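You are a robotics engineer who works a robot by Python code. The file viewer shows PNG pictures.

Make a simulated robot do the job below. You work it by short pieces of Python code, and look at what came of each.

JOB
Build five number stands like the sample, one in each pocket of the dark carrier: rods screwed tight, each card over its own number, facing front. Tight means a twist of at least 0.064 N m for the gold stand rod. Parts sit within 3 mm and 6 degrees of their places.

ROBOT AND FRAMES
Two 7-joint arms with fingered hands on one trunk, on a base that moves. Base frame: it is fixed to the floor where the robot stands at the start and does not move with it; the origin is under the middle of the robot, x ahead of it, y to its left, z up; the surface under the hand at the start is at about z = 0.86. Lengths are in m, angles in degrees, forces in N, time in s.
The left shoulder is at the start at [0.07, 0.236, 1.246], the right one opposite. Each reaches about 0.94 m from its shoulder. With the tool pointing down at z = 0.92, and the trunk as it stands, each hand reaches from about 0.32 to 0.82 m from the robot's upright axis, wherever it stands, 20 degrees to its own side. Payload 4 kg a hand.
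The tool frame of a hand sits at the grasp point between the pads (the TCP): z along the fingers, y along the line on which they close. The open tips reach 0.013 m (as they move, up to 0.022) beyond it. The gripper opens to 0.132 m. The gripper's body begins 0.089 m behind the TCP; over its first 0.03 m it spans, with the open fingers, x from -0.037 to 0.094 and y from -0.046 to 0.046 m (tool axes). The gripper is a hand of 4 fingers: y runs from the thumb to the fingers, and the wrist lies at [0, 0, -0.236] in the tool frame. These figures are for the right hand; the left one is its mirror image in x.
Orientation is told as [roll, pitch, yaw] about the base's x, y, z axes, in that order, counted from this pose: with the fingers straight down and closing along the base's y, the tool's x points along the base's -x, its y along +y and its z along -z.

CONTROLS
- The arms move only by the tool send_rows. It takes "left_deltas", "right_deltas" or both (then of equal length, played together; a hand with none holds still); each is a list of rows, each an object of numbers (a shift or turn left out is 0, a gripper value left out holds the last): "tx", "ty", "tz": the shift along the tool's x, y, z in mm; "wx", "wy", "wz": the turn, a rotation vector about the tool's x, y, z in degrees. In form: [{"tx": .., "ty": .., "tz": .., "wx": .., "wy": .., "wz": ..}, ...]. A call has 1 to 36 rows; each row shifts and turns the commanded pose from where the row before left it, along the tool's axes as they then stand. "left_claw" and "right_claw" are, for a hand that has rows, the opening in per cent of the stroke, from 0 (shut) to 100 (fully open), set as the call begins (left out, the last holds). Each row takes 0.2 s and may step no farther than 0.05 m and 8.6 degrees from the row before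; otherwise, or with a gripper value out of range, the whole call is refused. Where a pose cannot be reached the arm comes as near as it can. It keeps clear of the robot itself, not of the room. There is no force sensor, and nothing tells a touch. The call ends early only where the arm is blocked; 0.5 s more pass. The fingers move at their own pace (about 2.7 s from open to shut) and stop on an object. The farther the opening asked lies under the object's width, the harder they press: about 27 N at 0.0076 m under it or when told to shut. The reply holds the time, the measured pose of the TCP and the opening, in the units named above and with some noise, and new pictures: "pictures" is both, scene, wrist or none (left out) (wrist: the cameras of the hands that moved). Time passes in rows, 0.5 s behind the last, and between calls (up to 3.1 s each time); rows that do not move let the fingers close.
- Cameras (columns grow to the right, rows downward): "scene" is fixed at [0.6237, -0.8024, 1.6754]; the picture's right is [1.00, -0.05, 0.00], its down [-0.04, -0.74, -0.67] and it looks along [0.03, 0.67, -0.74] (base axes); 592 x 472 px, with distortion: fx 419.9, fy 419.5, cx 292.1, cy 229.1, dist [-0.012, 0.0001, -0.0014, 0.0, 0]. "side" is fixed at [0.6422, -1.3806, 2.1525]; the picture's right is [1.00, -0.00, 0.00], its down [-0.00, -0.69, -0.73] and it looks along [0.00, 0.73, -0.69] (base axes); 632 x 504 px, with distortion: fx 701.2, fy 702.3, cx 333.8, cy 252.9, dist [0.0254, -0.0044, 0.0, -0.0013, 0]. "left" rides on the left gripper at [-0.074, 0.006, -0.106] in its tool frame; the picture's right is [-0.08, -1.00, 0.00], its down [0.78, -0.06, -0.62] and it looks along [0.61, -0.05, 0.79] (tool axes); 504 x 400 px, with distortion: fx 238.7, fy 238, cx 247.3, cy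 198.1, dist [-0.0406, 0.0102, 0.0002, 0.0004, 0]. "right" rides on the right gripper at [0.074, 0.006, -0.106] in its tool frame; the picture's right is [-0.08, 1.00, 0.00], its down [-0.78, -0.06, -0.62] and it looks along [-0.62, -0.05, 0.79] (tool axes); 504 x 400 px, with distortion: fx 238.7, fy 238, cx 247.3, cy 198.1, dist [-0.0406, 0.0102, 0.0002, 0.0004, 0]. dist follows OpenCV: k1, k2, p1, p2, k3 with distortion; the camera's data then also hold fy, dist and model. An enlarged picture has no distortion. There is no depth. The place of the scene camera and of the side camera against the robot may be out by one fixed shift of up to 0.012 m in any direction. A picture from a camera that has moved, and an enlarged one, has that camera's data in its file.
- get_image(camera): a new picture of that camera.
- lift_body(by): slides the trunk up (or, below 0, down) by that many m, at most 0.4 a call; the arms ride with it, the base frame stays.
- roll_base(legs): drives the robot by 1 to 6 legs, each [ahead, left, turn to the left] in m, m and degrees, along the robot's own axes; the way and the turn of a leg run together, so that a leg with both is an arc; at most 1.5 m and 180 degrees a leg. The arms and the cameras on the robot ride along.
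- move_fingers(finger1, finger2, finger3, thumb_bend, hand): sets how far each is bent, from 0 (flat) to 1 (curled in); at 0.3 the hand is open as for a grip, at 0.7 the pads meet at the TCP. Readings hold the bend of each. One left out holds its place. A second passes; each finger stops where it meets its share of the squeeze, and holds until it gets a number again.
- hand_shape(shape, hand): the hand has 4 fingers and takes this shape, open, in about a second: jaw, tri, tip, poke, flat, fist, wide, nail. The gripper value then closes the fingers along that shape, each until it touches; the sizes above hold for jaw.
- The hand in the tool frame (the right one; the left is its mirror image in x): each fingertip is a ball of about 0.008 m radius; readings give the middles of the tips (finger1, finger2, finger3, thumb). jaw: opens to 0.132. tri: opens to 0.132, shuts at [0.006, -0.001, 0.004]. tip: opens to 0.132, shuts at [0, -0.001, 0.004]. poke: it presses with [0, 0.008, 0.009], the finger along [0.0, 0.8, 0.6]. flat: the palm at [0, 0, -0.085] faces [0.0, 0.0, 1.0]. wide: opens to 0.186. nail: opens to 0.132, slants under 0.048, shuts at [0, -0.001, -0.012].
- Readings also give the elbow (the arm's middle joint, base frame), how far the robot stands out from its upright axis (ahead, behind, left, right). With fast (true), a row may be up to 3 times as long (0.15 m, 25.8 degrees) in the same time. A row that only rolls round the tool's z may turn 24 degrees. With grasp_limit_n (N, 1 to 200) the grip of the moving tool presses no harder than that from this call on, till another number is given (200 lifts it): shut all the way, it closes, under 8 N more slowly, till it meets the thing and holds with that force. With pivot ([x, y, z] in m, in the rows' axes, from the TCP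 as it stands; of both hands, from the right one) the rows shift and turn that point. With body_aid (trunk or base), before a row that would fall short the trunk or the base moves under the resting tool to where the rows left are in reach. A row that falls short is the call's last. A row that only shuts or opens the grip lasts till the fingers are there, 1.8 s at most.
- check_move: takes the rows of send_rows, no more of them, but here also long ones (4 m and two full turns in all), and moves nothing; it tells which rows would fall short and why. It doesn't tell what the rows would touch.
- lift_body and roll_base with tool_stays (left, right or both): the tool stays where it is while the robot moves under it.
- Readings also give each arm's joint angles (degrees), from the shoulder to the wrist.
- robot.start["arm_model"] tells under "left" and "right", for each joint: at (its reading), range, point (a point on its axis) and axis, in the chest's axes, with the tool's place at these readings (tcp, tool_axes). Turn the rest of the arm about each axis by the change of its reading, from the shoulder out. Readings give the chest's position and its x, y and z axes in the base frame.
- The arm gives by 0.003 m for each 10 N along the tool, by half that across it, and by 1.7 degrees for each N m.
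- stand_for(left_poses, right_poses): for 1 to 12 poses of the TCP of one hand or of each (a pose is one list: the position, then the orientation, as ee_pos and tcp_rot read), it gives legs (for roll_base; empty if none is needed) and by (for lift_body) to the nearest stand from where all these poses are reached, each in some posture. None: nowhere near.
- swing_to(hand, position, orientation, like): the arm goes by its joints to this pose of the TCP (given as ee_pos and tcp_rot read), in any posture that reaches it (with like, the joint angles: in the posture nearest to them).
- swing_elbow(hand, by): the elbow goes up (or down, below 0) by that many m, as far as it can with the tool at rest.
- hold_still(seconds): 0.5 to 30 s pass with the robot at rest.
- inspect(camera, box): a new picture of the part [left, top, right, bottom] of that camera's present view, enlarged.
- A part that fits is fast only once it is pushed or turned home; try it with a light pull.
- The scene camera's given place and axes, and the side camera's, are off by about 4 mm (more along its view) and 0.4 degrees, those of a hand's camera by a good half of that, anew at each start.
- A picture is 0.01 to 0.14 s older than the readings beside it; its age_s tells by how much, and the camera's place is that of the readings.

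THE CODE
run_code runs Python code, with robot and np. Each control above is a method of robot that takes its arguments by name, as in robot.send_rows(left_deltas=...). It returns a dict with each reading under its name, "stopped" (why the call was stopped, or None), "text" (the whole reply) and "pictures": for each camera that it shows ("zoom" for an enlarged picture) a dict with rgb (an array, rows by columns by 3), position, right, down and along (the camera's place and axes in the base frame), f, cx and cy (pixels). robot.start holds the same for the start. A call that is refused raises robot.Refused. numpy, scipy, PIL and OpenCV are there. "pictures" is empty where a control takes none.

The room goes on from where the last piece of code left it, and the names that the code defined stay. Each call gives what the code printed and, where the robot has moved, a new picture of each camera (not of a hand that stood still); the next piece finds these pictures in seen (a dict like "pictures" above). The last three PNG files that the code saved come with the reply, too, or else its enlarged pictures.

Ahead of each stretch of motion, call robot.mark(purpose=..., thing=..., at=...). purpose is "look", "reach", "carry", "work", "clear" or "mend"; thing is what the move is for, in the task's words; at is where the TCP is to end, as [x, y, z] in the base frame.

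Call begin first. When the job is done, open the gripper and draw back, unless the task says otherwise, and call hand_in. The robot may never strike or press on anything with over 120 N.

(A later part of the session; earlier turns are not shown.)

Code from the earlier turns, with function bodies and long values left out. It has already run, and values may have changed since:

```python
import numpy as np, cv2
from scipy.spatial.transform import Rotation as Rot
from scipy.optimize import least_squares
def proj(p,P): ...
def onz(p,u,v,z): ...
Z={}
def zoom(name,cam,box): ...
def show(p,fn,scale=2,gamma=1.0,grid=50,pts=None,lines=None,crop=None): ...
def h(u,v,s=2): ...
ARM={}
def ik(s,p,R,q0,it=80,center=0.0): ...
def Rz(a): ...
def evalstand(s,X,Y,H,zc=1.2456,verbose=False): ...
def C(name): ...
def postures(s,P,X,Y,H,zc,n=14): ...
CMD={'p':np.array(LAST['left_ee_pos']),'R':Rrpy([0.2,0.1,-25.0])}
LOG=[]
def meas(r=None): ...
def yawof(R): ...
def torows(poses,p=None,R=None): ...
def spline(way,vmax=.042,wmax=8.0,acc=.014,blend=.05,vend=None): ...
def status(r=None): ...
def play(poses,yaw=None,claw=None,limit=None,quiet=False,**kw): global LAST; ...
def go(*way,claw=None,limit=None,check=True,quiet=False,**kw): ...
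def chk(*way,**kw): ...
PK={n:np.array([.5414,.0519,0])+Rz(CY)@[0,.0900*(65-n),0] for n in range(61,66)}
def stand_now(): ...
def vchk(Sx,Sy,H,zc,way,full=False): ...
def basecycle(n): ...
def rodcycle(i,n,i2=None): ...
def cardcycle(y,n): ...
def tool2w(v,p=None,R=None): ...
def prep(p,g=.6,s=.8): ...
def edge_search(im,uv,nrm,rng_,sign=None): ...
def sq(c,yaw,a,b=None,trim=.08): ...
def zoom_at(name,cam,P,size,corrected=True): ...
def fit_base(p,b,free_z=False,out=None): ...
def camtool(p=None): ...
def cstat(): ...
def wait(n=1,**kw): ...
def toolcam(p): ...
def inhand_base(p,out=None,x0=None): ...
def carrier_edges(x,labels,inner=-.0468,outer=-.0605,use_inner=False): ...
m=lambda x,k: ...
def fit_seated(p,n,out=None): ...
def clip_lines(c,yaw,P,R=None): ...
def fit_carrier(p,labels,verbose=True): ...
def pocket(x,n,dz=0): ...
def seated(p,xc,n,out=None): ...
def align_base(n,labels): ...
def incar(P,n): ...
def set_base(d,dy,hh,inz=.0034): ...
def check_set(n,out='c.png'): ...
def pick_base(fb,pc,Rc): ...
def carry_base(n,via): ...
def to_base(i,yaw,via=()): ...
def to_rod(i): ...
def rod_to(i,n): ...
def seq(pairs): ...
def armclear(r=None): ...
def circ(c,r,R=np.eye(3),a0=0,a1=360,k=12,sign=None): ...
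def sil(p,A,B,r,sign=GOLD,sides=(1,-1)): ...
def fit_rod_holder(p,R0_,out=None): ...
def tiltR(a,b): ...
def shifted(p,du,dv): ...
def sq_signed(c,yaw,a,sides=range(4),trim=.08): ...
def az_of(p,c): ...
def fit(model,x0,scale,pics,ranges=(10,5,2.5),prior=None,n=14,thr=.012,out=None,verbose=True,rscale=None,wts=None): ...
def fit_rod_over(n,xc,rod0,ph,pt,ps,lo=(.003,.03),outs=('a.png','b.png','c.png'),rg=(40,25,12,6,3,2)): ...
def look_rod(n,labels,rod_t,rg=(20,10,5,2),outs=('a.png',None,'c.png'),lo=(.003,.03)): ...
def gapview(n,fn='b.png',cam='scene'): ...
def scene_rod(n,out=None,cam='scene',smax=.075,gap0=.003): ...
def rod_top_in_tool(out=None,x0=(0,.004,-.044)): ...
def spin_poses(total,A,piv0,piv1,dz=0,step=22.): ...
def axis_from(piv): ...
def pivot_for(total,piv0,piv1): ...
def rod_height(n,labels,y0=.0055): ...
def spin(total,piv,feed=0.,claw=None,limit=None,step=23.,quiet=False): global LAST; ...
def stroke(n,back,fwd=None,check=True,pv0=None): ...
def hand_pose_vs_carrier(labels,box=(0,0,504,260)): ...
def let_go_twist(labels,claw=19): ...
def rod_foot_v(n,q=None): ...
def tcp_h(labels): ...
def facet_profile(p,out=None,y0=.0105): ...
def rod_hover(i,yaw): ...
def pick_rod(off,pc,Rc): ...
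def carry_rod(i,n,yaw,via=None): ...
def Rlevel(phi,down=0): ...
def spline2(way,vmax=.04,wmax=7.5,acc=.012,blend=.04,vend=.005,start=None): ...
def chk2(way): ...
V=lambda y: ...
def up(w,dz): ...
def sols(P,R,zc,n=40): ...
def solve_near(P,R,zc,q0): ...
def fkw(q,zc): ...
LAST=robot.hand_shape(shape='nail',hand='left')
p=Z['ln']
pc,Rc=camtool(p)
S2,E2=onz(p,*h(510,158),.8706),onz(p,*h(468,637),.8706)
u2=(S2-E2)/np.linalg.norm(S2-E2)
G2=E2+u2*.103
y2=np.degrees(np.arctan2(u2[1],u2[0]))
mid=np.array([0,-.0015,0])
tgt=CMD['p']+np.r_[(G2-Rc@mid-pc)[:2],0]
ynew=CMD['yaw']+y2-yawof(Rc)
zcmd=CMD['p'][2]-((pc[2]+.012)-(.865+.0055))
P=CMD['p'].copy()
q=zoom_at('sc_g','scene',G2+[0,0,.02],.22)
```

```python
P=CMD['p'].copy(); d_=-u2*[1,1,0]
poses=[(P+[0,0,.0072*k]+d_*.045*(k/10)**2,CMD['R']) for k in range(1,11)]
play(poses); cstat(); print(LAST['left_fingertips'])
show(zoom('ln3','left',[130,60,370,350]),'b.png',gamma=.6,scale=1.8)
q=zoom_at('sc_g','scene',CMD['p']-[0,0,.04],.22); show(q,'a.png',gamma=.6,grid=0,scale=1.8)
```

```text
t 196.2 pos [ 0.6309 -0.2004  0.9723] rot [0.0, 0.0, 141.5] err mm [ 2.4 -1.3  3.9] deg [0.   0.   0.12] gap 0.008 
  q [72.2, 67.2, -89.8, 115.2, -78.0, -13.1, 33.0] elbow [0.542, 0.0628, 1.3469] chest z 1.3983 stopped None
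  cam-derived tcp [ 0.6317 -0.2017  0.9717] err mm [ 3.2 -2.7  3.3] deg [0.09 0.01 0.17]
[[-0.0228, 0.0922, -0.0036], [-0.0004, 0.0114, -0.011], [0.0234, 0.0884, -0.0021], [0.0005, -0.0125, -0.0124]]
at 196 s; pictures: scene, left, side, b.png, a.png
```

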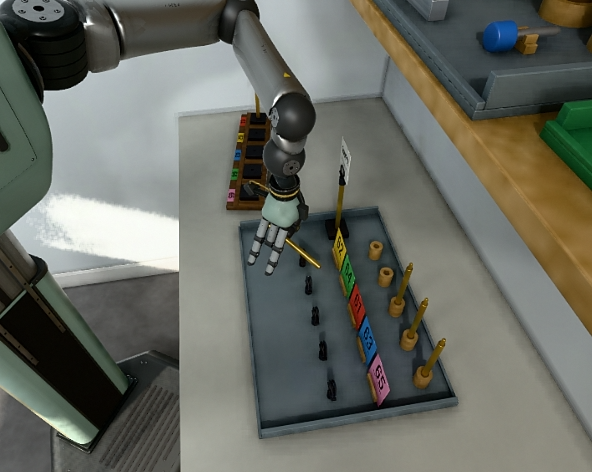

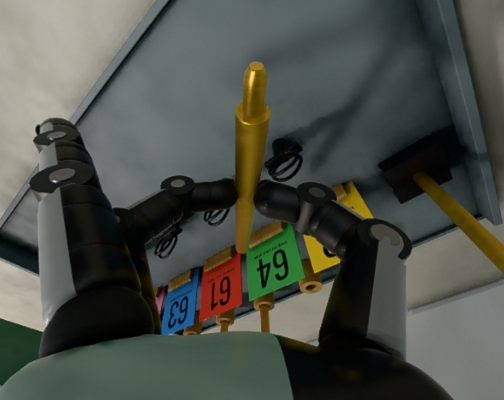

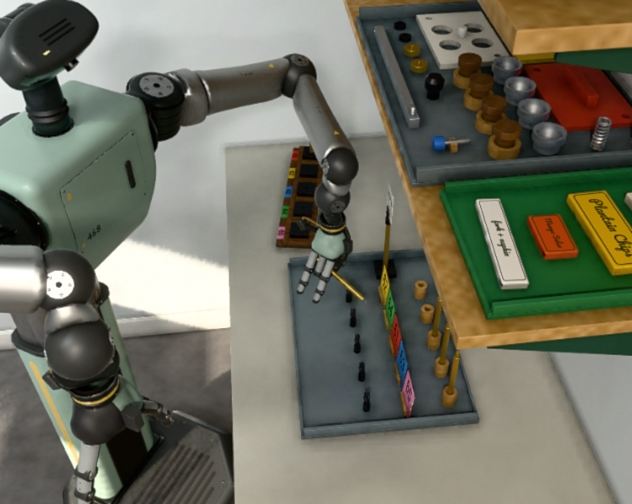

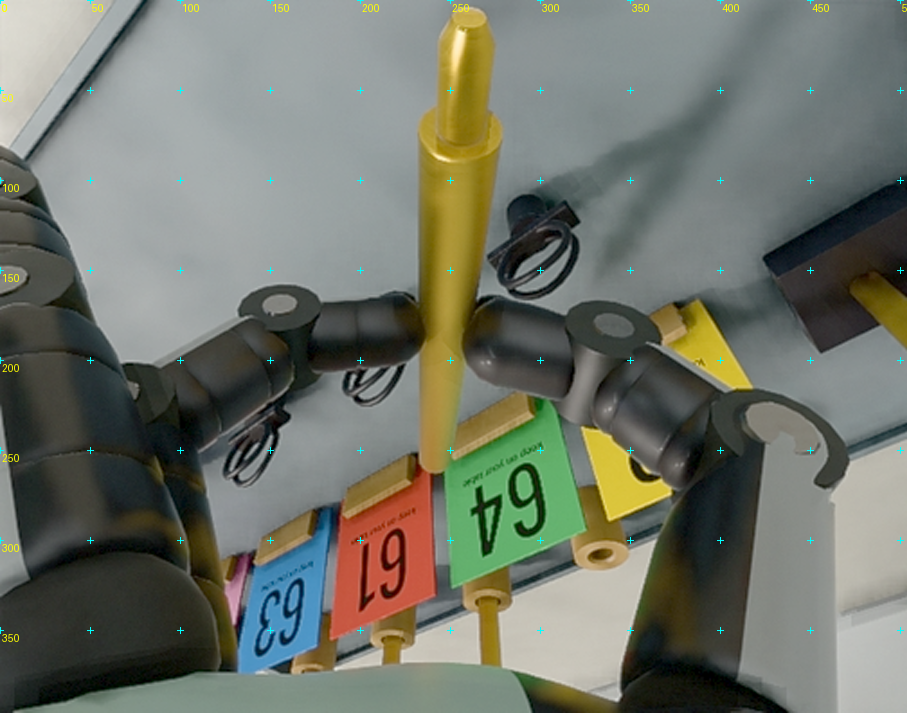

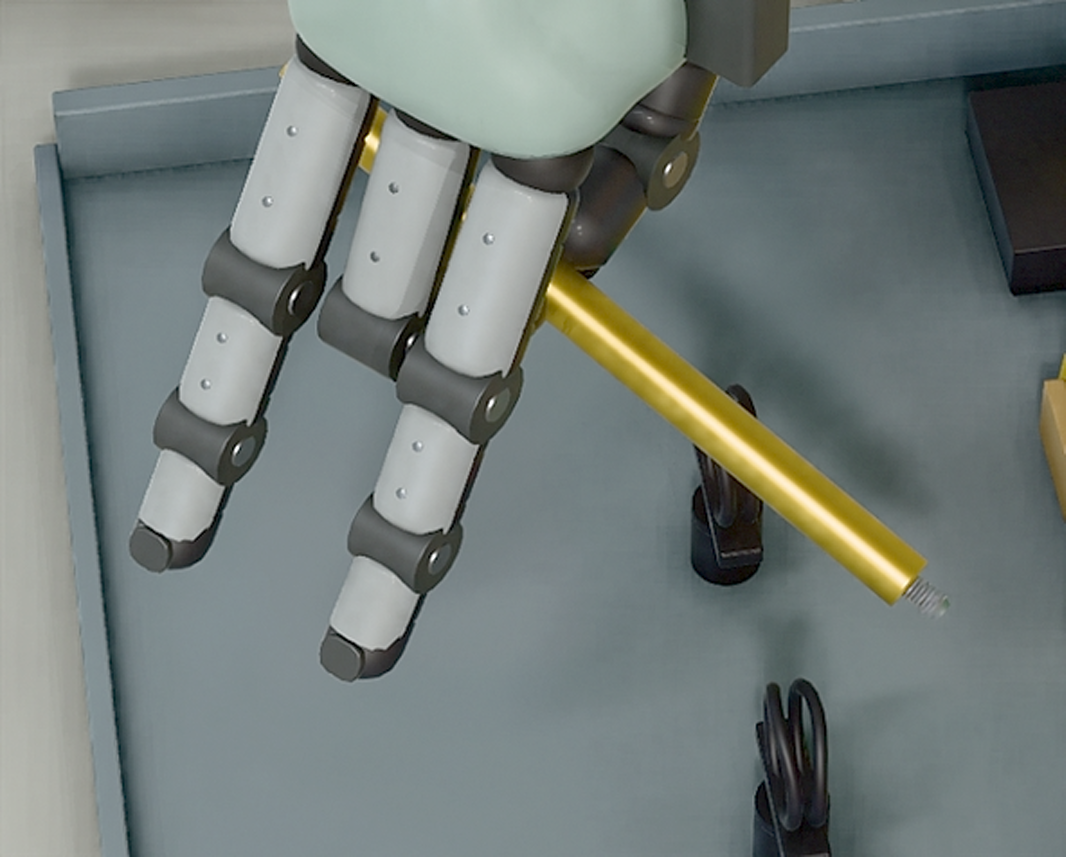

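```python
ps=robot.get_image(camera='scene')['pictures']['scene']; show(ps,'a.png',scale=2,gamma=.8,grid=0)
pl=robot.get_image(camera='left')['pictures']['left']; show(pl,'b.png',scale=2,gamma=.8,grid=0)
pz=zoom_at('sc_r','scene',[.66,-.225,.96],.3); show(pz,'c.png',scale=1.7,gamma=.8,grid=50)
print(LAST['text']); print(CMD)
```

```text
clock: 196.2
left_ee_pos: [0.6309, -0.2004, 0.9723]
left_tcp_rot: [0.0, 0.0, 141.5]
left_finger_gap: 0.008
left_shape: nail
left_bend: [0.11, 0.73, 0.13, 0.9]
left_fingertips: [[-0.0228, 0.0922, -0.0036], [-0.0004, 0.0114, -0.011], [0.0234, 0.0884, -0.0021], [0.0005, -0.0125, -0.0124]]
left_joint angles: [72.2, 67.2, -89.8, 115.2, -78.0, -13.1, 33.0]
left_elbow: [0.542, 0.0628, 1.3469]
right_ee_pos: [0.3397, -0.8589, 1.2812]
right_tcp_rot: [0.1, 0.1, -24.9]
right_finger_gap: 0.1317
right_shape: jaw
right_bend: [0.3, 0.3, 0.3, 0.3]
right_fingertips: [[0.0229, 0.0735, 0.0055], [-0.0004, 0.0739, 0.0052], [-0.0223, 0.0744, 0.0042], [0.0002, -0.0745, 0.004]]
right_joint angles: [-13.6, 131.6, 23.2, 117.0, -73.1, 37.4, 46.5]
right_elbow: [0.0418, -0.8429, 1.6278]
left joints allow a turn about the tool's z of: [200.0, -140.0]
trunk travel left (down, up): [-0.879, 0.061]
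robot x, y, heading: [0.1062, -0.3368, -24.9]
stands out: [0.492, 0.288, 0.614, 0.572]
chest position: [0.111, -0.3353, 1.3983]
chest axes: [[0.9061, -0.4231, -0.0029], [0.4231, 0.9061, 0.0], [0.0026, -0.0012, 1.0]]
{'p': array([ 0.6285, -0.1991,  0.9684]), 'R': array([[ 0.7813, -0.6241,  0.    ],
       [-0.6241, -0.7813,  0.    ],
       [ 0.    ,  0.    , -1.    ]]), 'yaw': np.float64(141.38079628599127)}
at 196 s; pictures: a.png, b.png, c.png
```

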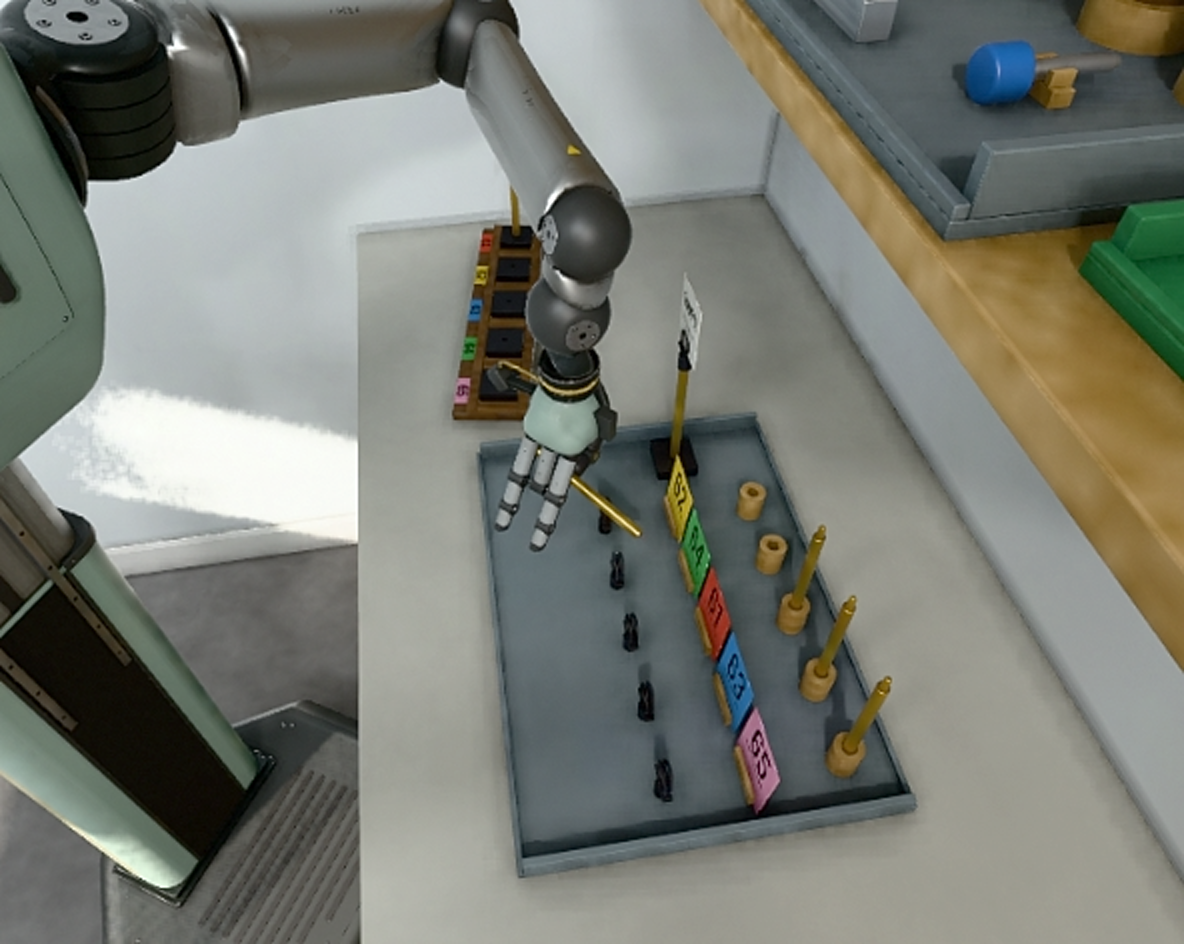

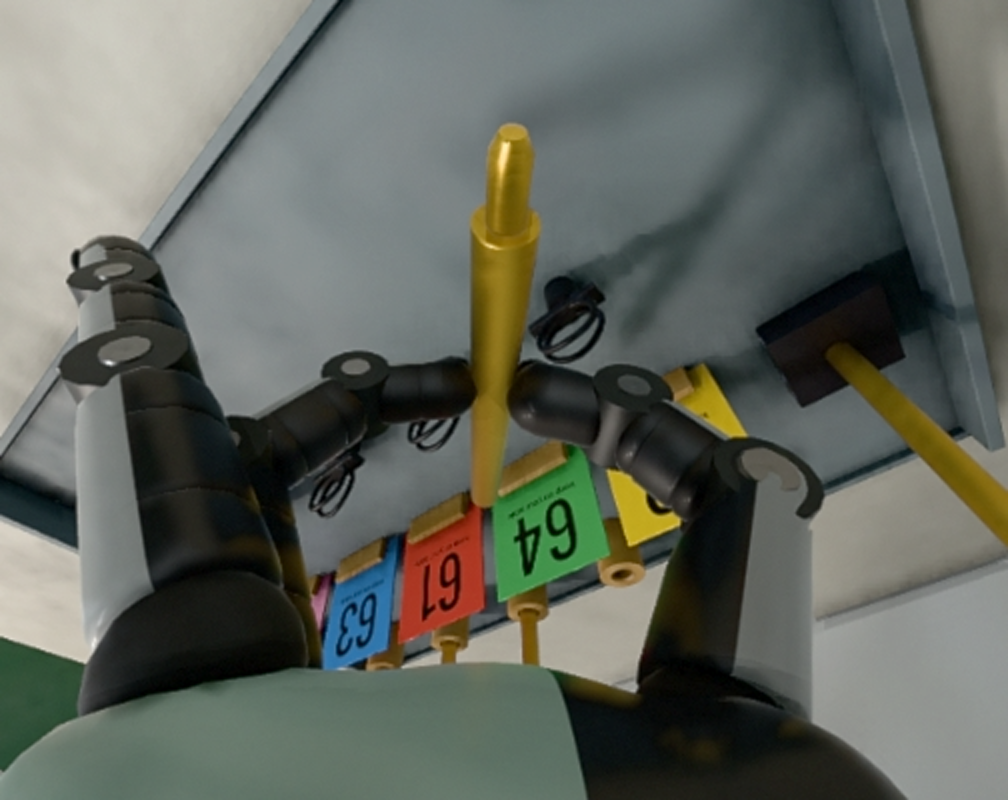

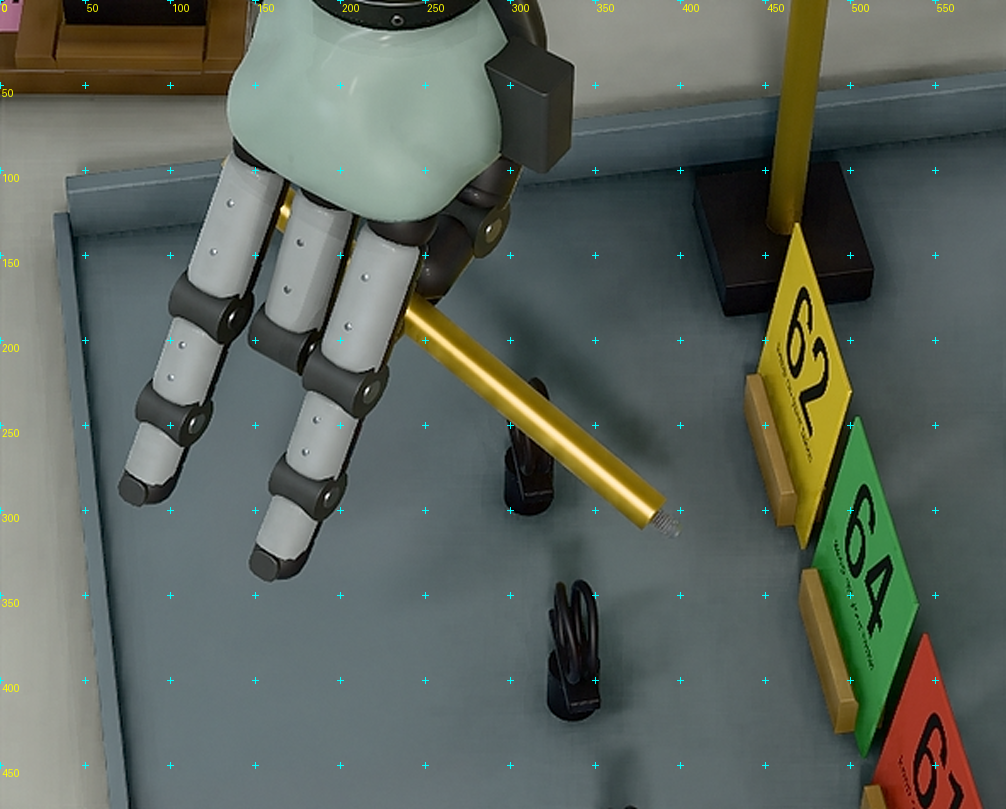

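```python
pw=zoom_at('sc_w','scene',[.6,-.06,.88],.25); show(pw,'a.png',scale=2,gamma=.8,grid=50)
ph=zoom('lh','left',[150,40,350,270]); show(ph,'b.png',scale=2,gamma=.8,grid=50)
```

```text
at 196 s; pictures: a.png, b.png
```

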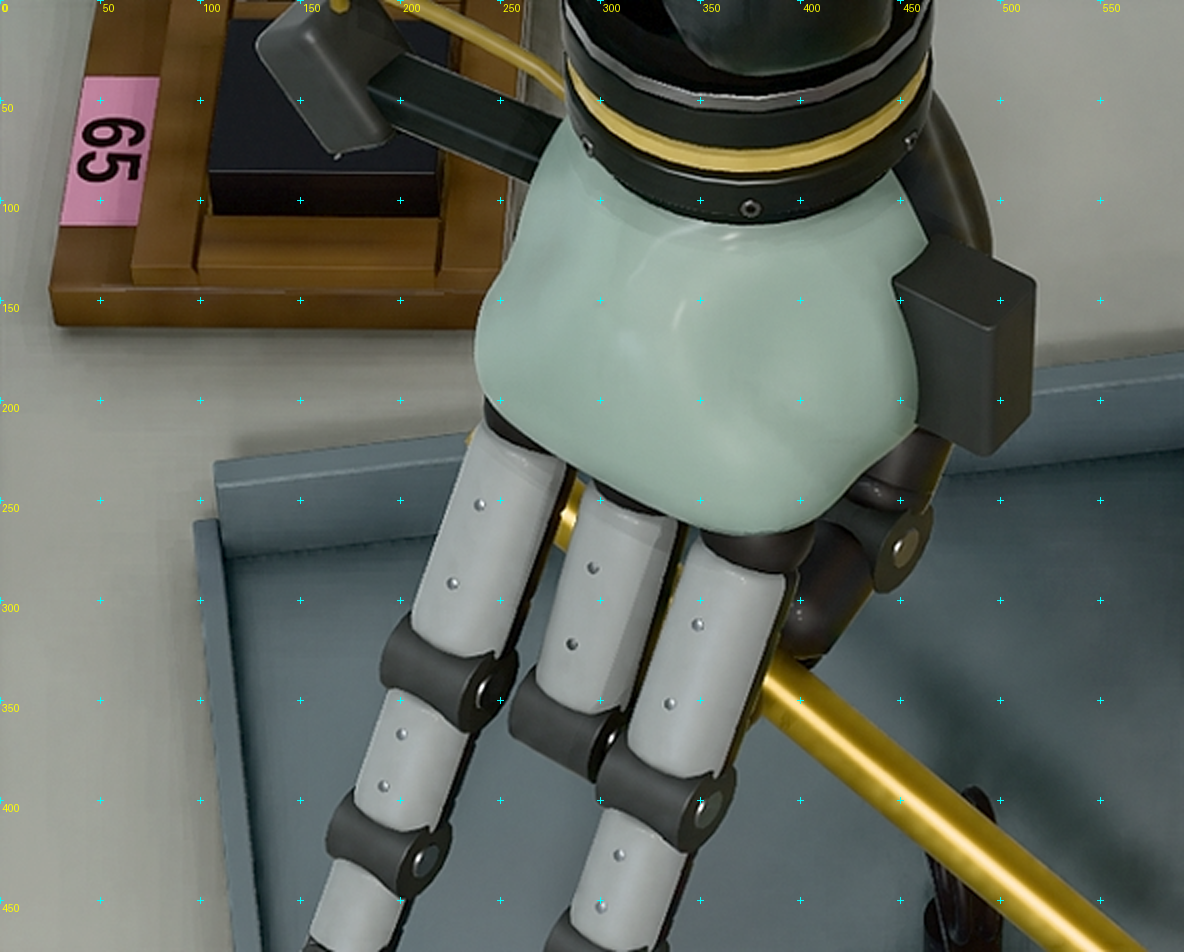

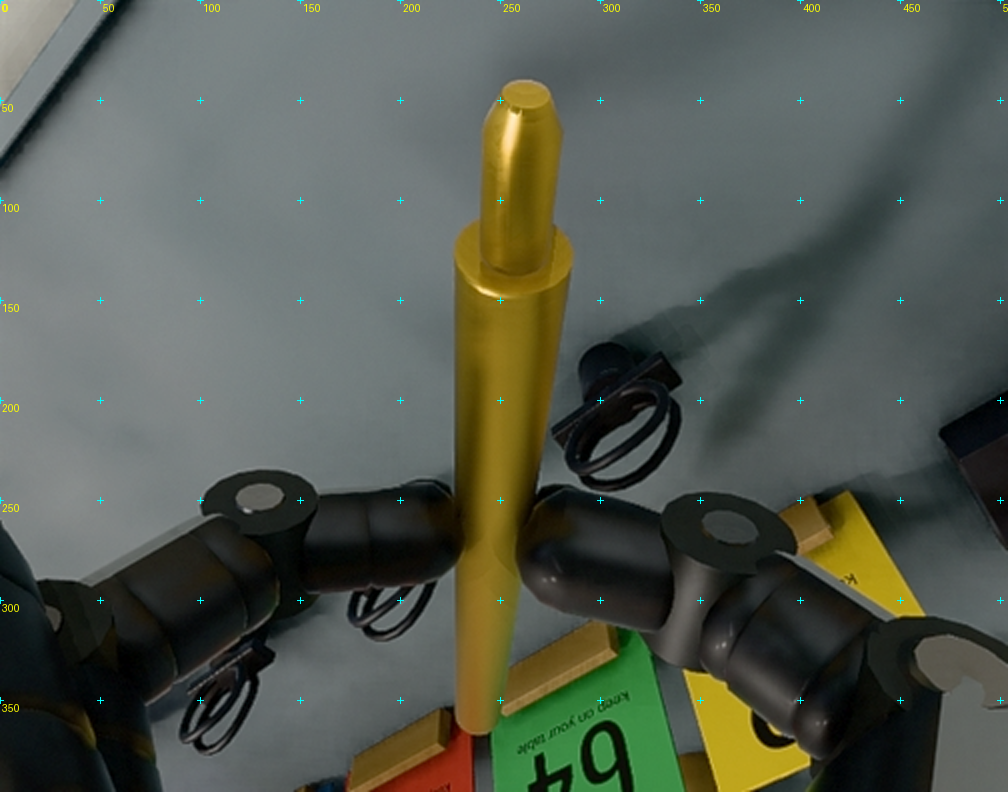

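```python
q=C('sc_w')
for uv,z in [((109,243),.889),((230,228),.889),((590,187),.889),((113,279),.8655),((590,226),.8655),((108,231),.889)]:
    print(uv,z,onz(q,*uv,z))
ph=Z['lh']; pc,Rc=camtool(ph); qs=C('sc_r')
def rodpose(x):  # pinch point (tool), droop, side angle, distance from the body's lower end
    th,ps_=np.radians(x[3:5]); d=np.array([np.cos(th)*np.cos(ps_),np.sin(ps_),np.sin(th)*np.cos(ps_)])
    return np.array(x[:3]),d,x[5]
def f(z):
    x=z*[.001,.001,.001,1,1,.001]; o,d,L=rodpose(x); at=lambda s:pc+Rc@(o+d*(L-s))
    r=[*(proj(ph,at(.1662))[0]-[262.5,47]),*(proj(ph,at(.15))[0]-[256.5,128]),*(proj(ph,at(0))[0]-[238,357])*[1,.3],*(proj(qs,at(0))[0]-[386,302])*.3,*(proj(qs,at(-.0095))[0]-[397,310])*.3,(z[0]*np.cos(np.radians(z[3]))+(z[2]+12)*np.sin(np.radians(z[3])))]
    return np.array(r)
s=least_squares(f,[0,0,-12,28,0,104]); print(s.x.round(2),s.fun.round(1))
```

```text
(109, 243) 0.889 [ 0.5194 -0.066   0.889 ]
(230, 228) 0.889 [ 0.5714 -0.06    0.889 ]
(590, 187) 0.889 [ 0.7291 -0.0439  0.889 ]
(113, 279) 0.8655 [ 0.5189 -0.0657  0.8655]
(590, 226) 0.8655 [ 0.7301 -0.0454  0.8655]
(108, 231) 0.889 [ 0.5187 -0.0589  0.889 ]
[-1.5   0.6  -8.49 23.21 -1.63 99.02] [ 0.2 -0.8 -0.2  1.   0.6  0.6 -0.5  0.8  0.6  2.1  0. ]
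at 196 s; pictures: none, as the robot has not moved
```

```python
nW=Rz(95.8)@[1,0,0]; axW=np.cross([0,0,1],nW); W0=np.array([.555,-.0624,0]); Lp=.1095; YW=275.8
bias=np.array([.002,-.0015,.003])
def arc(th,tilt,back=0,zt=.875):
    d=np.cos(np.radians(th))*nW-np.sin(np.radians(th))*np.array([0,0,1.])
    tip=W0-nW*(.003+.002*(th>70)+back)+[0,0,zt]; R=Rot.from_rotvec(np.radians(tilt*axW)).as_matrix()@V(YW)
    return (tip-Lp*d-R@[0,0,-.0117]-bias,YW,tilt*axW)
way1=[([.585,-.175,.982],225,8*axW),arc(48,25,.025,.895),arc(48,25,.004)]
way2=[arc(48,25),arc(58,19),arc(68,13),arc(78,7),arc(90,0)]
for w in way1+way2: print(w[0].round(3))
print(chk(*way1,*way2,blend=.02))
Hn=np.r_[PK[62][:2],1.02]
print(chk(*way1,*way2,(way2[-1][0]+[0,-.003,.06],YW),(Hn,YW),(Hn-[0,0,.035],YW),blend=.02))
```

```text
Traceback (most recent call last):
  File "code92", line 9, in <module>
    for w in way1+way2: print(w[0].round(3))
                              ^^^^^^^^^^
AttributeError: 'list' object has no attribute 'round'. Did you mean: 'count'?
at 196 s; pictures: none, as the robot has not moved
```

```python
for w in way1+way2: print(np.round(w[0],3))
print(chk(*way1,*way2,blend=.02))
Hn=np.r_[PK[62][:2],1.02]
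print(chk(*way1,*way2,(way2[-1][0]+[0,-.003,.06],YW),(Hn,YW),(Hn-[0,0,.035],YW),blend=.02))
```

```text
[ 0.585 -0.175  0.982]
[ 0.564 -0.167  0.963]
[ 0.562 -0.146  0.943]
[ 0.561 -0.142  0.943]
[ 0.56  -0.125  0.954]
[ 0.558 -0.107  0.962]
[ 0.556 -0.09   0.967]
[ 0.554 -0.066  0.97 ]
(24, 'every row is in reach')
(35, 'every row is in reach')
at 196 s; pictures: scene, side
```

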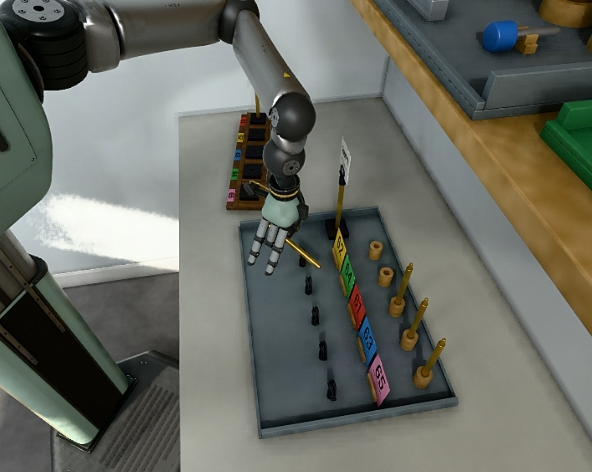

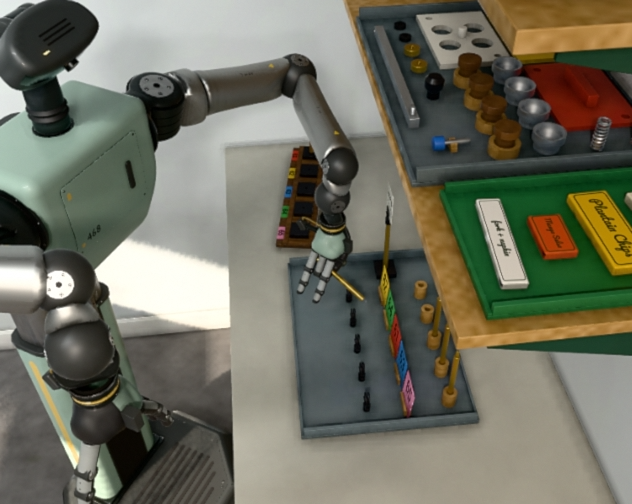

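```python
robot.mark(purpose='mend',thing='gold stand rod',at=[.554,-.066,.97])
go(*way1,blend=.03,vmax=.03,wmax=7,acc=.01,vend=.005); cstat(); print(LAST['left_fingertips'])
ph=zoom('lh','left',[150,40,350,270]); show(ph,'b.png',scale=1.5,gamma=.8,grid=50)
pw=zoom_at('sc_w','scene',[.56,-.08,.9],.2); show(pw,'a.png',scale=1.5,gamma=.8,grid=50)
```

```text
t 201.3 pos [ 0.5642 -0.146   0.9444] rot [0.0, -25.1, -84.2] err mm [ 2.6 -0.3  1.6] deg [-0.1  -0.01  0.  ] gap 0.0 
  q [54.3, 96.2, -94.7, 123.9, -33.5, -1.9, 138.9] elbow [0.4137, 0.1697, 1.3982] chest z 1.3974 stopped None
  cam-derived tcp [ 0.5637 -0.1466  0.9443] err mm [ 2.1 -0.9  1.5] deg [-0.1   0.09  0.22]
[[-0.0229, 0.0824, 0.0005], [-0.0001, 0.0045, -0.0117], [0.023, 0.0846, 0.0015], [-0.0001, -0.0073, -0.0131]]
at 201 s; pictures: scene, left, side, b.png, a.png
```

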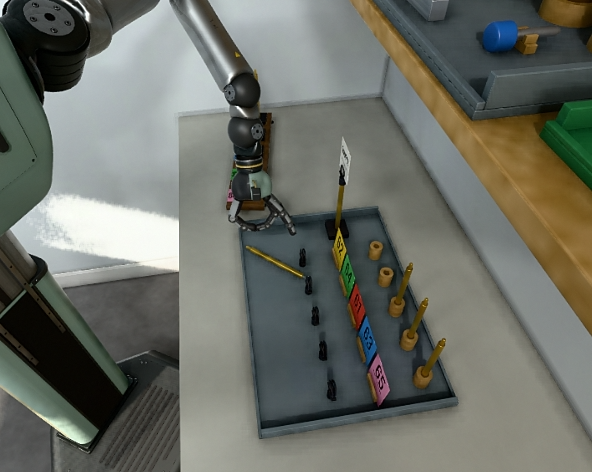

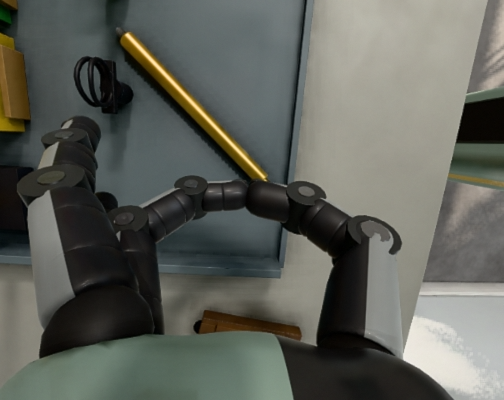

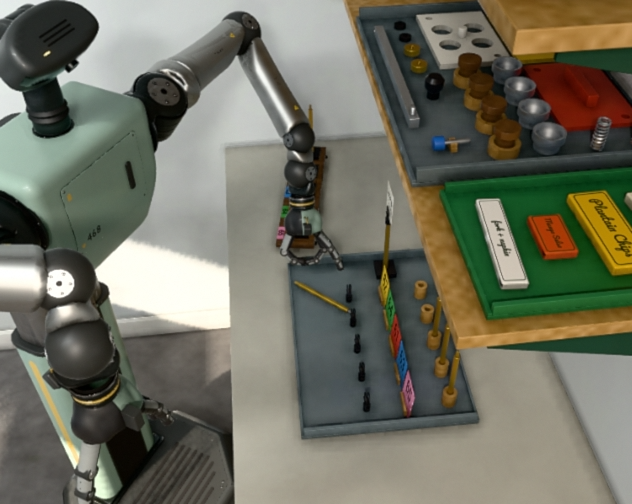

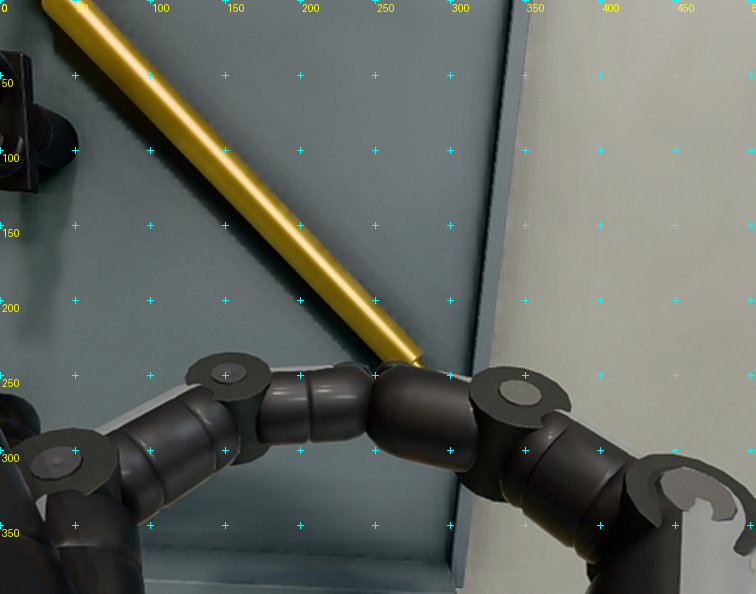

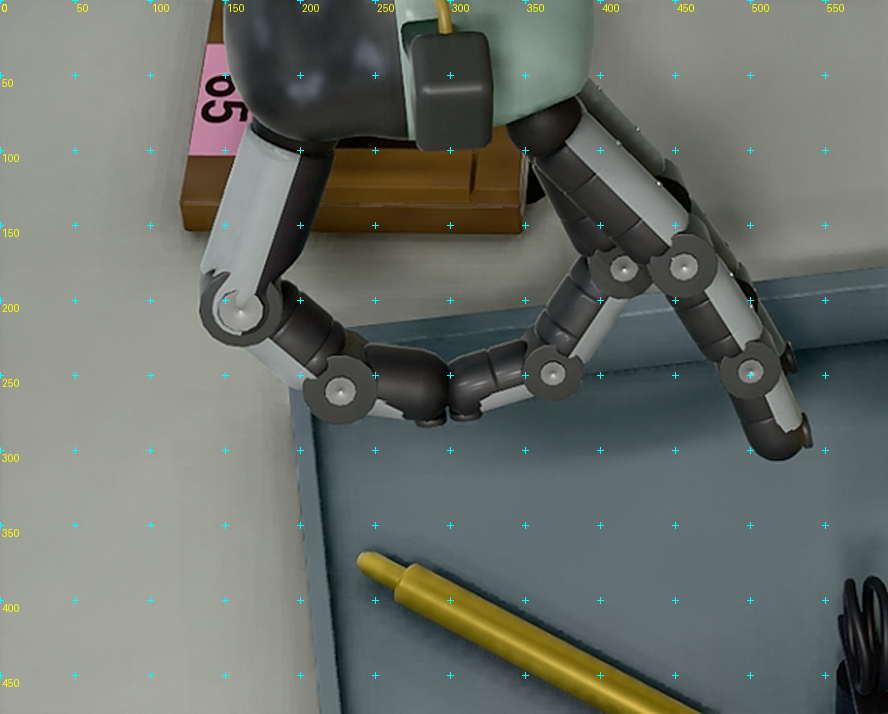

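```python
for c,r in LOG[-62:]:
    t=np.array(r['left_fingertips']); print(r['clock'],r['left_shape'],np.round(r['left_ee_pos'],4),'yaw',round(c['yaw']),'gap',r['left_finger_gap'],'f2',t[1],'th',t[3],'d',round(np.linalg.norm(t[1]-t[3])*1000,1),'f1y',t[0][1])
pz=zoom_at('sc_r','scene',[.6,-.2,.87],.25); show(pz,'c.png',scale=2,gamma=.8,grid=50)
```

```text
43.6 jaw [ 0.5983 -0.2134  0.9287] yaw 175 gap 0.0609 f2 [-0.0001  0.0386  0.0052] th [-0.0002 -0.0398  0.0033] d 78.4 f1y 0.0385
44.9 jaw [ 0.5987 -0.2141  0.8873] yaw 142 gap 0.0609 f2 [-0.0001  0.0386  0.0052] th [-0.0002 -0.0398  0.0033] d 78.4 f1y 0.0385
46.2 jaw [ 0.5989 -0.2137  0.8873] yaw 142 gap 0.0466 f2 [0.0002 0.0321 0.0041] th [ 0.0001 -0.0329  0.0032] d 65.0 f1y 0.0323
50.6 jaw [0.552  0.2314 0.9219] yaw 142 gap 0.0463 f2 [0.0002 0.0321 0.0041] th [ 0.0001 -0.0329  0.0032] d 65.0 f1y 0.0323
51.6 jaw [0.5547 0.2322 0.8974] yaw 176 gap 0.0465 f2 [0.0002 0.0321 0.0041] th [ 0.0001 -0.0329  0.0032] d 65.0 f1y 0.0323
53.3 jaw [0.5545 0.2333 0.8961] yaw 176 gap 0.0649 f2 [-0.0002  0.0413  0.005 ] th [ 0.0001 -0.0403  0.004 ] d 81.6 f1y 0.0425
57.0 jaw [ 0.5612 -0.1234  0.9289] yaw 176 gap 0.0615 f2 [-0.0003  0.0383  0.0045] th [ 0.0003 -0.0409  0.0031] d 79.2 f1y 0.0386
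58.4 jaw [ 0.5614 -0.1254  0.8854] yaw 189 gap 0.0615 f2 [-0.0003  0.0383  0.0045] th [ 0.0003 -0.0409  0.0031] d 79.2 f1y 0.0386
59.5 jaw [ 0.5612 -0.1249  0.8852] yaw 189 gap 0.0476 f2 [0.0002 0.0315 0.0044] th [ 0.0005 -0.0328  0.0032] d 64.3 f1y 0.0319
62.7 jaw [0.5461 0.1409 0.923 ] yaw 189 gap 0.0466 f2 [0.0002 0.0315 0.0044] th [ 0.0005 -0.0328  0.0032] d 64.3 f1y 0.031
64.0 jaw [0.5479 0.1395 0.8963] yaw 176 gap 0.0464 f2 [0.0002 0.0315 0.0044] th [ 0.0005 -0.0328  0.0032] d 64.3 f1y 0.031
65.7 jaw [0.5485 0.1404 0.897 ] yaw 176 gap 0.0655 f2 [-0.0009  0.0428  0.0052] th [ 0.0007 -0.0411  0.0027] d 84.0 f1y 0.0427
69.2 jaw [ 0.6461 -0.0927  0.9279] yaw 176 gap 0.0628 f2 [-0.0004  0.0386  0.0056] th [ 0.0007 -0.0411  0.0027] d 79.8 f1y 0.0404
70.5 jaw [ 0.646  -0.0952  0.8871] yaw 118 gap 0.0628 f2 [-0.0004  0.0386  0.0056] th [ 0.0007 -0.0411  0.0027] d 79.8 f1y 0.0404
71.8 jaw [ 0.6461 -0.0947  0.8866] yaw 117 gap 0.0468 f2 [0.0007 0.0314 0.0044] th [ 0.     -0.0332  0.0038] d 64.6 f1y 0.0304
75.3 jaw [0.5411 0.0515 0.9202] yaw 117 gap 0.047 f2 [0.0007 0.0314 0.0044] th [ 0.     -0.0332  0.0038] d 64.6 f1y 0.0304
76.5 jaw [0.542  0.0501 0.8975] yaw 176 gap 0.047 f2 [0.0007 0.0314 0.0044] th [ 0.     -0.0332  0.0038] d 64.6 f1y 0.0304
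77.9 jaw [0.5422 0.0511 0.8974] yaw 177 gap 0.0628 f2 [0.0002 0.0398 0.0049] th [ 0.0003 -0.041   0.0038] d 80.8 f1y 0.0384
83.2 jaw [ 0.8541 -0.1691  1.0661] yaw 177 gap 0.0362 f2 [0.0001 0.0275 0.0047] th [ 0.0007 -0.028   0.0037] d 55.5 f1y 0.0268
84.6 jaw [ 0.8493 -0.1708  0.9797] yaw 96 gap 0.0362 f2 [0.0001 0.0275 0.0047] th [ 0.0007 -0.028   0.0037] d 55.5 f1y 0.0268
86.3 jaw [ 0.8495 -0.1707  0.98  ] yaw 96 gap 0.0034 f2 [0.0002 0.0149 0.0055] th [ 0.     -0.0123  0.0037] d 27.3 f1y 0.0069
94.6 jaw [0.5652 0.408  1.0208] yaw 96 gap 0.0 f2 [0.0001 0.0155 0.0053] th [ 0.0001 -0.0082  0.0036] d 23.8 f1y -0.0005
95.4 jaw [0.565  0.4099 1.0224] yaw 96 gap 0.0 f2 [0.0001 0.0155 0.0053] th [ 0.0001 -0.0082  0.0036] d 23.8 f1y -0.0005
97.0 jaw [0.5634 0.4069 1.0124] yaw 345 gap 0.0 f2 [0.0001 0.0155 0.0053] th [ 0.0001 -0.0082  0.0036] d 23.8 f1y -0.0005
98.4 jaw [0.5629 0.4073 1.0028] yaw 345 gap 0.0 f2 [0.0001 0.0155 0.0053] th [ 0.0001 -0.0082  0.0036] d 23.8 f1y -0.0005
99.3 jaw [0.5613 0.4063 1.0026] yaw 345 gap 0.0 f2 [0.0001 0.0155 0.0053] th [-0.0003 -0.0063  0.0031] d 21.9 f1y -0.0035
101.9 jaw [0.5684 0.4153 1.0018] yaw 140 gap 0.0 f2 [-0.0005  0.0169  0.0059] th [ 0.     -0.0054  0.0028] d 22.5 f1y -0.0081
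103.6 jaw [0.5688 0.4158 0.9999] yaw 140 gap 0.0277 f2 [0.     0.0258 0.0051] th [ 0.0001 -0.0224  0.0027] d 48.3 f1y 0.0202
106.5 jaw [0.5649 0.4089 0.9999] yaw 380 gap 0.0269 f2 [-0.0001  0.0222  0.0053] th [ 0.0001 -0.0224  0.0027] d 44.7 f1y 0.0212
108.2 jaw [0.5652 0.4087 0.9994] yaw 380 gap 0.0063 f2 [-0.0002  0.0157  0.006 ] th [ 0.     -0.008   0.0007] d 24.3 f1y 0.0004
111.1 jaw [0.5674 0.4145 0.9993] yaw 135 gap 0.005 f2 [-0.0005  0.0154  0.0062] th [ 0.     -0.0102  0.0032] d 25.8 f1y 0.0052
112.6 jaw [0.5675 0.416  0.9994] yaw 135 gap 0.0256 f2 [0.0001 0.0225 0.0061] th [ 0.0003 -0.0219  0.0045] d 44.4 f1y 0.0207
115.4 jaw [0.5645 0.4071 0.9973] yaw 373 gap 0.0259 f2 [0.     0.0213 0.0064] th [ 0.0003 -0.0224  0.0034] d 43.8 f1y 0.0207
119.7 jaw [0.5669 0.4148 0.9986] yaw 135 gap 0.0041 f2 [0.0006 0.0165 0.0053] th [-0.0003 -0.0096  0.003 ] d 26.2 f1y 0.0078
123.8 jaw [0.565  0.4082 0.9986] yaw 373 gap 0.0254 f2 [0.0001 0.021  0.0052] th [-0.0001 -0.0225  0.0033] d 43.5 f1y 0.0205
128.1 jaw [0.5663 0.4159 0.9981] yaw 135 gap 0.0033 f2 [-0.0001  0.0161  0.0054] th [-0.0006 -0.0112  0.0039] d 27.3 f1y 0.0084
132.2 jaw [0.5662 0.4095 0.9976] yaw 373 gap 0.0252 f2 [0.0003 0.0206 0.0051] th [-0.0002 -0.0214  0.0038] d 42.0 f1y 0.0211
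136.3 jaw [0.5672 0.4152 0.9976] yaw 135 gap 0.0042 f2 [-0.0004  0.0156  0.0062] th [ 0.     -0.0107  0.0028] d 26.5 f1y 0.0061
137.9 jaw [0.5678 0.4167 0.9967] yaw 135 gap 0.0253 f2 [-0.0003  0.0203  0.0057] th [-0.0002 -0.0215  0.0028] d 41.9 f1y 0.0203
140.8 jaw [0.5634 0.4067 0.9975] yaw 373 gap 0.0254 f2 [-0.0003  0.0203  0.0057] th [-0.0002 -0.0215  0.0028] d 41.9 f1y 0.0203
144.9 jaw [0.5675 0.4146 0.9971] yaw 135 gap 0.0046 f2 [0.     0.015  0.0063] th [ 0.0006 -0.01    0.0026] d 25.3 f1y 0.004
146.4 jaw [0.568  0.4149 0.9967] yaw 135 gap 0.0255 f2 [0.0002 0.0203 0.0041] th [ 0.0003 -0.0221  0.0031] d 42.4 f1y 0.0201
149.3 jaw [0.5639 0.4079 0.9965] yaw 373 gap 0.0253 f2 [-0.0003  0.0206  0.0049] th [ 0.0003 -0.0221  0.0031] d 42.7 f1y 0.0201
152.5 jaw [0.5591 0.4149 0.9955] yaw 253 gap 0.0035 f2 [-0.0008  0.0114  0.0048] th [-0.0005 -0.0084  0.0015] d 20.1 f1y 0.0063
154.2 jaw [0.5587 0.4133 0.9961] yaw 253 gap 0.0255 f2 [0.0003 0.0221 0.0057] th [-0.0002 -0.0219  0.0037] d 44.0 f1y 0.0209
155.9 jaw [0.5593 0.4137 0.9955] yaw 253 gap 0.0027 f2 [-0.0004  0.0208  0.0049] th [-0.001  -0.0033  0.    ] d 24.6 f1y -0.0036
157.0 jaw [0.5584 0.4132 0.9935] yaw 253 gap 0.0011 f2 [-0.0004  0.0208  0.0049] th [ 0.0001 -0.0021  0.0003] d 23.4 f1y -0.0073
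157.9 jaw [0.5558 0.4138 0.993 ] yaw 253 gap 0.0008 f2 [-0.0004  0.0208  0.0049] th [ 0.0005 -0.0025  0.0008] d 23.7 f1y -0.0077
159.3 jaw [0.5594 0.4205 0.9944] yaw 218 gap 0.0 f2 [-0.0004  0.0208  0.0049] th [ 0.0005 -0.0025  0.0008] d 23.7 f1y -0.0077
161.2 jaw [0.5597 0.4195 0.9929] yaw 218 gap 0.0377 f2 [0.0002 0.0338 0.005 ] th [-0.0003 -0.0269  0.0045] d 60.7 f1y 0.0248
167.5 jaw [ 0.8526 -0.2485  1.0677] yaw 218 gap 0.0353 f2 [0.0004 0.0262 0.0055] th [-0.0003 -0.0269  0.0045] d 53.1 f1y 0.0264
169.9 jaw [ 0.8562 -0.2496  0.9787] yaw 270 gap 0.0353 f2 [0.0004 0.0262 0.0055] th [-0.0003 -0.0269  0.0045] d 53.1 f1y 0.0264
171.6 jaw [ 0.8551 -0.25    0.9769] yaw 270 gap 0.0064 f2 [0.0004 0.0135 0.006 ] th [-0.0002 -0.0112  0.0026] d 24.9 f1y 0.0054
177.6 jaw [0.5564 0.3195 1.0168] yaw 270 gap 0.0031 f2 [-0.0003  0.0092  0.0046] th [ 0.0005 -0.0108  0.0029] d 20.1 f1y 0.0091
184.3 jaw [ 0.5931 -0.1677  0.9513] yaw 362 gap 0.0773 f2 [0.0003 0.0474 0.0055] th [ 0.0003 -0.0487  0.0042] d 96.1 f1y 0.0463
187.3 nail [ 0.5934 -0.1685  0.9183] yaw 142 gap 0.0283 f2 [ 0.0004  0.0203 -0.011 ] th [-0.0004 -0.0283 -0.0129] d 48.6 f1y 0.1029
189.2 nail [ 0.5947 -0.1722  0.862 ] yaw 142 gap 0.0245 f2 [ 0.0002  0.0194 -0.012 ] th [-0.0002 -0.0202 -0.0141] d 39.7 f1y 0.1011
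189.9 nail [ 0.5948 -0.1714  0.8622] yaw 141 gap 0.02 f2 [ 0.0005  0.0144 -0.0141] th [ 0.0002 -0.0179 -0.0157] d 32.3 f1y 0.0941
191.4 nail [ 0.5944 -0.1719  0.8626] yaw 141 gap 0.0134 f2 [-0.0007  0.0116 -0.0121] th [-0.0004 -0.015  -0.0147] d 26.7 f1y 0.0928
193.7 nail [ 0.5961 -0.1711  0.8987] yaw 141 gap 0.0083 f2 [ 0.      0.0115 -0.0115] th [ 0.0005 -0.0125 -0.0124] d 24.0 f1y 0.0899
196.2 nail [ 0.6309 -0.2004  0.9723] yaw 141 gap 0.008 f2 [-0.0004  0.0114 -0.011 ] th [ 0.0005 -0.0125 -0.0124] d 24.0 f1y 0.0922
201.3 nail [ 0.5642 -0.146   0.9444] yaw 141 gap 0.0 f2 [-0.0001  0.0045 -0.0117] th [-0.0001 -0.0073 -0.0131] d 11.9 f1y 0.0824
at 201 s; pictures: c.png
```

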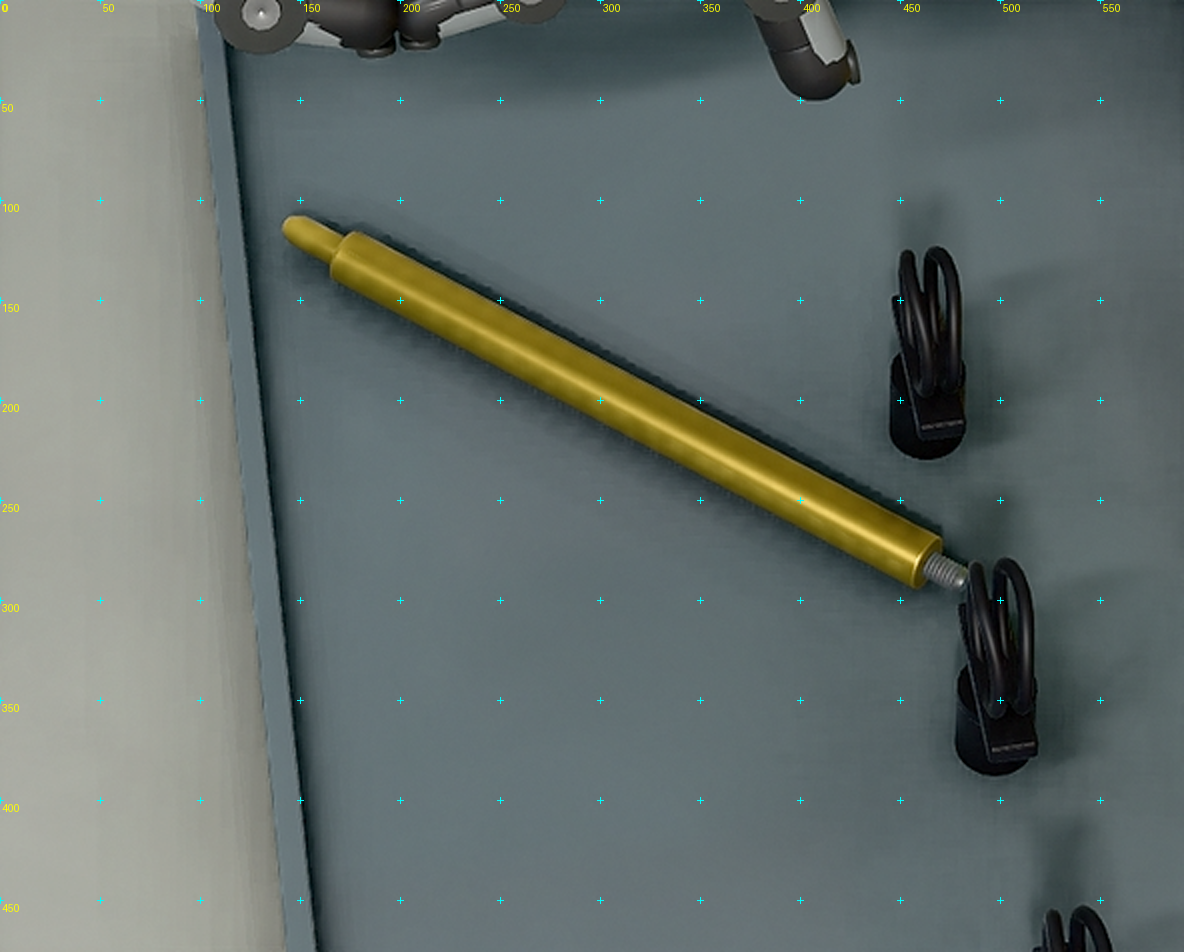

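```python
am=robot.start['arm_model']['left']; print(am)
q=C('sc_r'); A=onz(q,172,127,.8712); B=onz(q,464,281,.8712); print(A,B,np.linalg.norm(A-B),np.degrees(np.arctan2(*(B-A)[[1,0]])))
```

```text
{'at': [124.59, 22.53, -102.0, 104.87, -83.68, 31.08, -99.32], 'range': [[-66.0, 170.0], [-23.0, 147.0], [-147.0, 147.0], [2.0, 144.0], [-84.0, 84.0], [-115.0, 115.0], [-172.0, 172.0]], 'point': [[0.0662, 0.1635, 0.0003], [0.0662, 0.2367, 0.0002], [0.1452, 0.2767, 0.0551], [0.3431, 0.3417, 0.1844], [0.4305, 0.0738, 0.1748], [0.4708, 0.0803, 0.1078], [0.471, 0.0803, 0.0528]], 'axis': [[0.0, -1.0, 0.001], [-0.5702, 0.0008, 0.8215], [-0.7588, -0.3838, -0.5263], [0.4923, 0.1911, -0.8492], [-0.8428, -0.139, -0.5199], [-0.1619, 0.9868, -0.0014], [-0.0045, 0.0007, 1.0]], 'slides': [False, False, False, False, False, False, False], 'tcp': [0.4719, 0.0802, -0.1286], 'tool_axes': [[-1.0, 0.0001, -0.0045], [0.0001, 1.0, -0.0007], [0.0045, -0.0007, -1.0]]}
[ 0.5472 -0.1383  0.8712] [ 0.6692 -0.2272  0.8712] 0.15099636130879113 -36.08746279053971
at 201 s; pictures: none, as the robot has not moved
```

```python
c0,H0=stand_now(); print(c0,H0)
rg=ARM['left']['rg']; rng=np.random.default_rng(0)
def best_margin(P,R,zc,n=14):
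    best=(-99,None)
    for k in range(n):
        q0=np.array([50,60,-90,100,-40,50,-60])+rng.normal(0,25,7); q0=np.clip(q0,rg[:,0]+5,rg[:,1]-5)
        q,e=solve_near(P,R,zc,q0)
        if e<5e-4:
            mg=np.minimum(q-rg[:,0],rg[:,1]-q).min()
            if mg>best[0]: best=(mg,q)
    return best
for zc in(1.40,1.36,1.31):
    for phi in(100,85,70,55,40,25):
        mg,q=best_margin([*PK[62][:2],.99],Rlevel(phi),zc,n=6)
        print(zc,phi,round(mg,1),None if q is None else q.round(0))
```

```text
[ 0.11   -0.3358  1.3974] -25.037662349201597
1.4 100 -99 None
1.4 85 -99 None
1.4 70 11.8 [  32.   81. -122.   92.   47. -103. -137.]
1.4 55 13.0 [  17.   83.  -96.   93.  -49. -102.  -52.]
1.4 40 6.0 [  31.   76. -123.   86.  -68. -109.  -22.]
1.4 25 -99 None
1.36 100 -99 None
1.36 85 -99 None
1.36 70 12.5 [  -3.   91.  -80.  101.   24. -102. -122.]
1.36 55 12.1 [  23.   90. -101.  100.  -49. -103.  -55.]
1.36 40 2.2 [  54.   83. -145.   94.  -66. -111.  -25.]
1.36 25 -99 None
1.31 100 -99 None
1.31 85 1.3 [  23.   92.  -99.  101.   54. -114. -157.]
1.31 70 9.5 [  80.  106. -137.  109.  -34. -103.  -90.]
1.31 55 14.9 [ -40.  105.  -53.  111.   -5. -100.  -81.]
1.31 40 -99 None
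1.31 25 -99 None
at 201 s; pictures: none, as the robot has not moved
```

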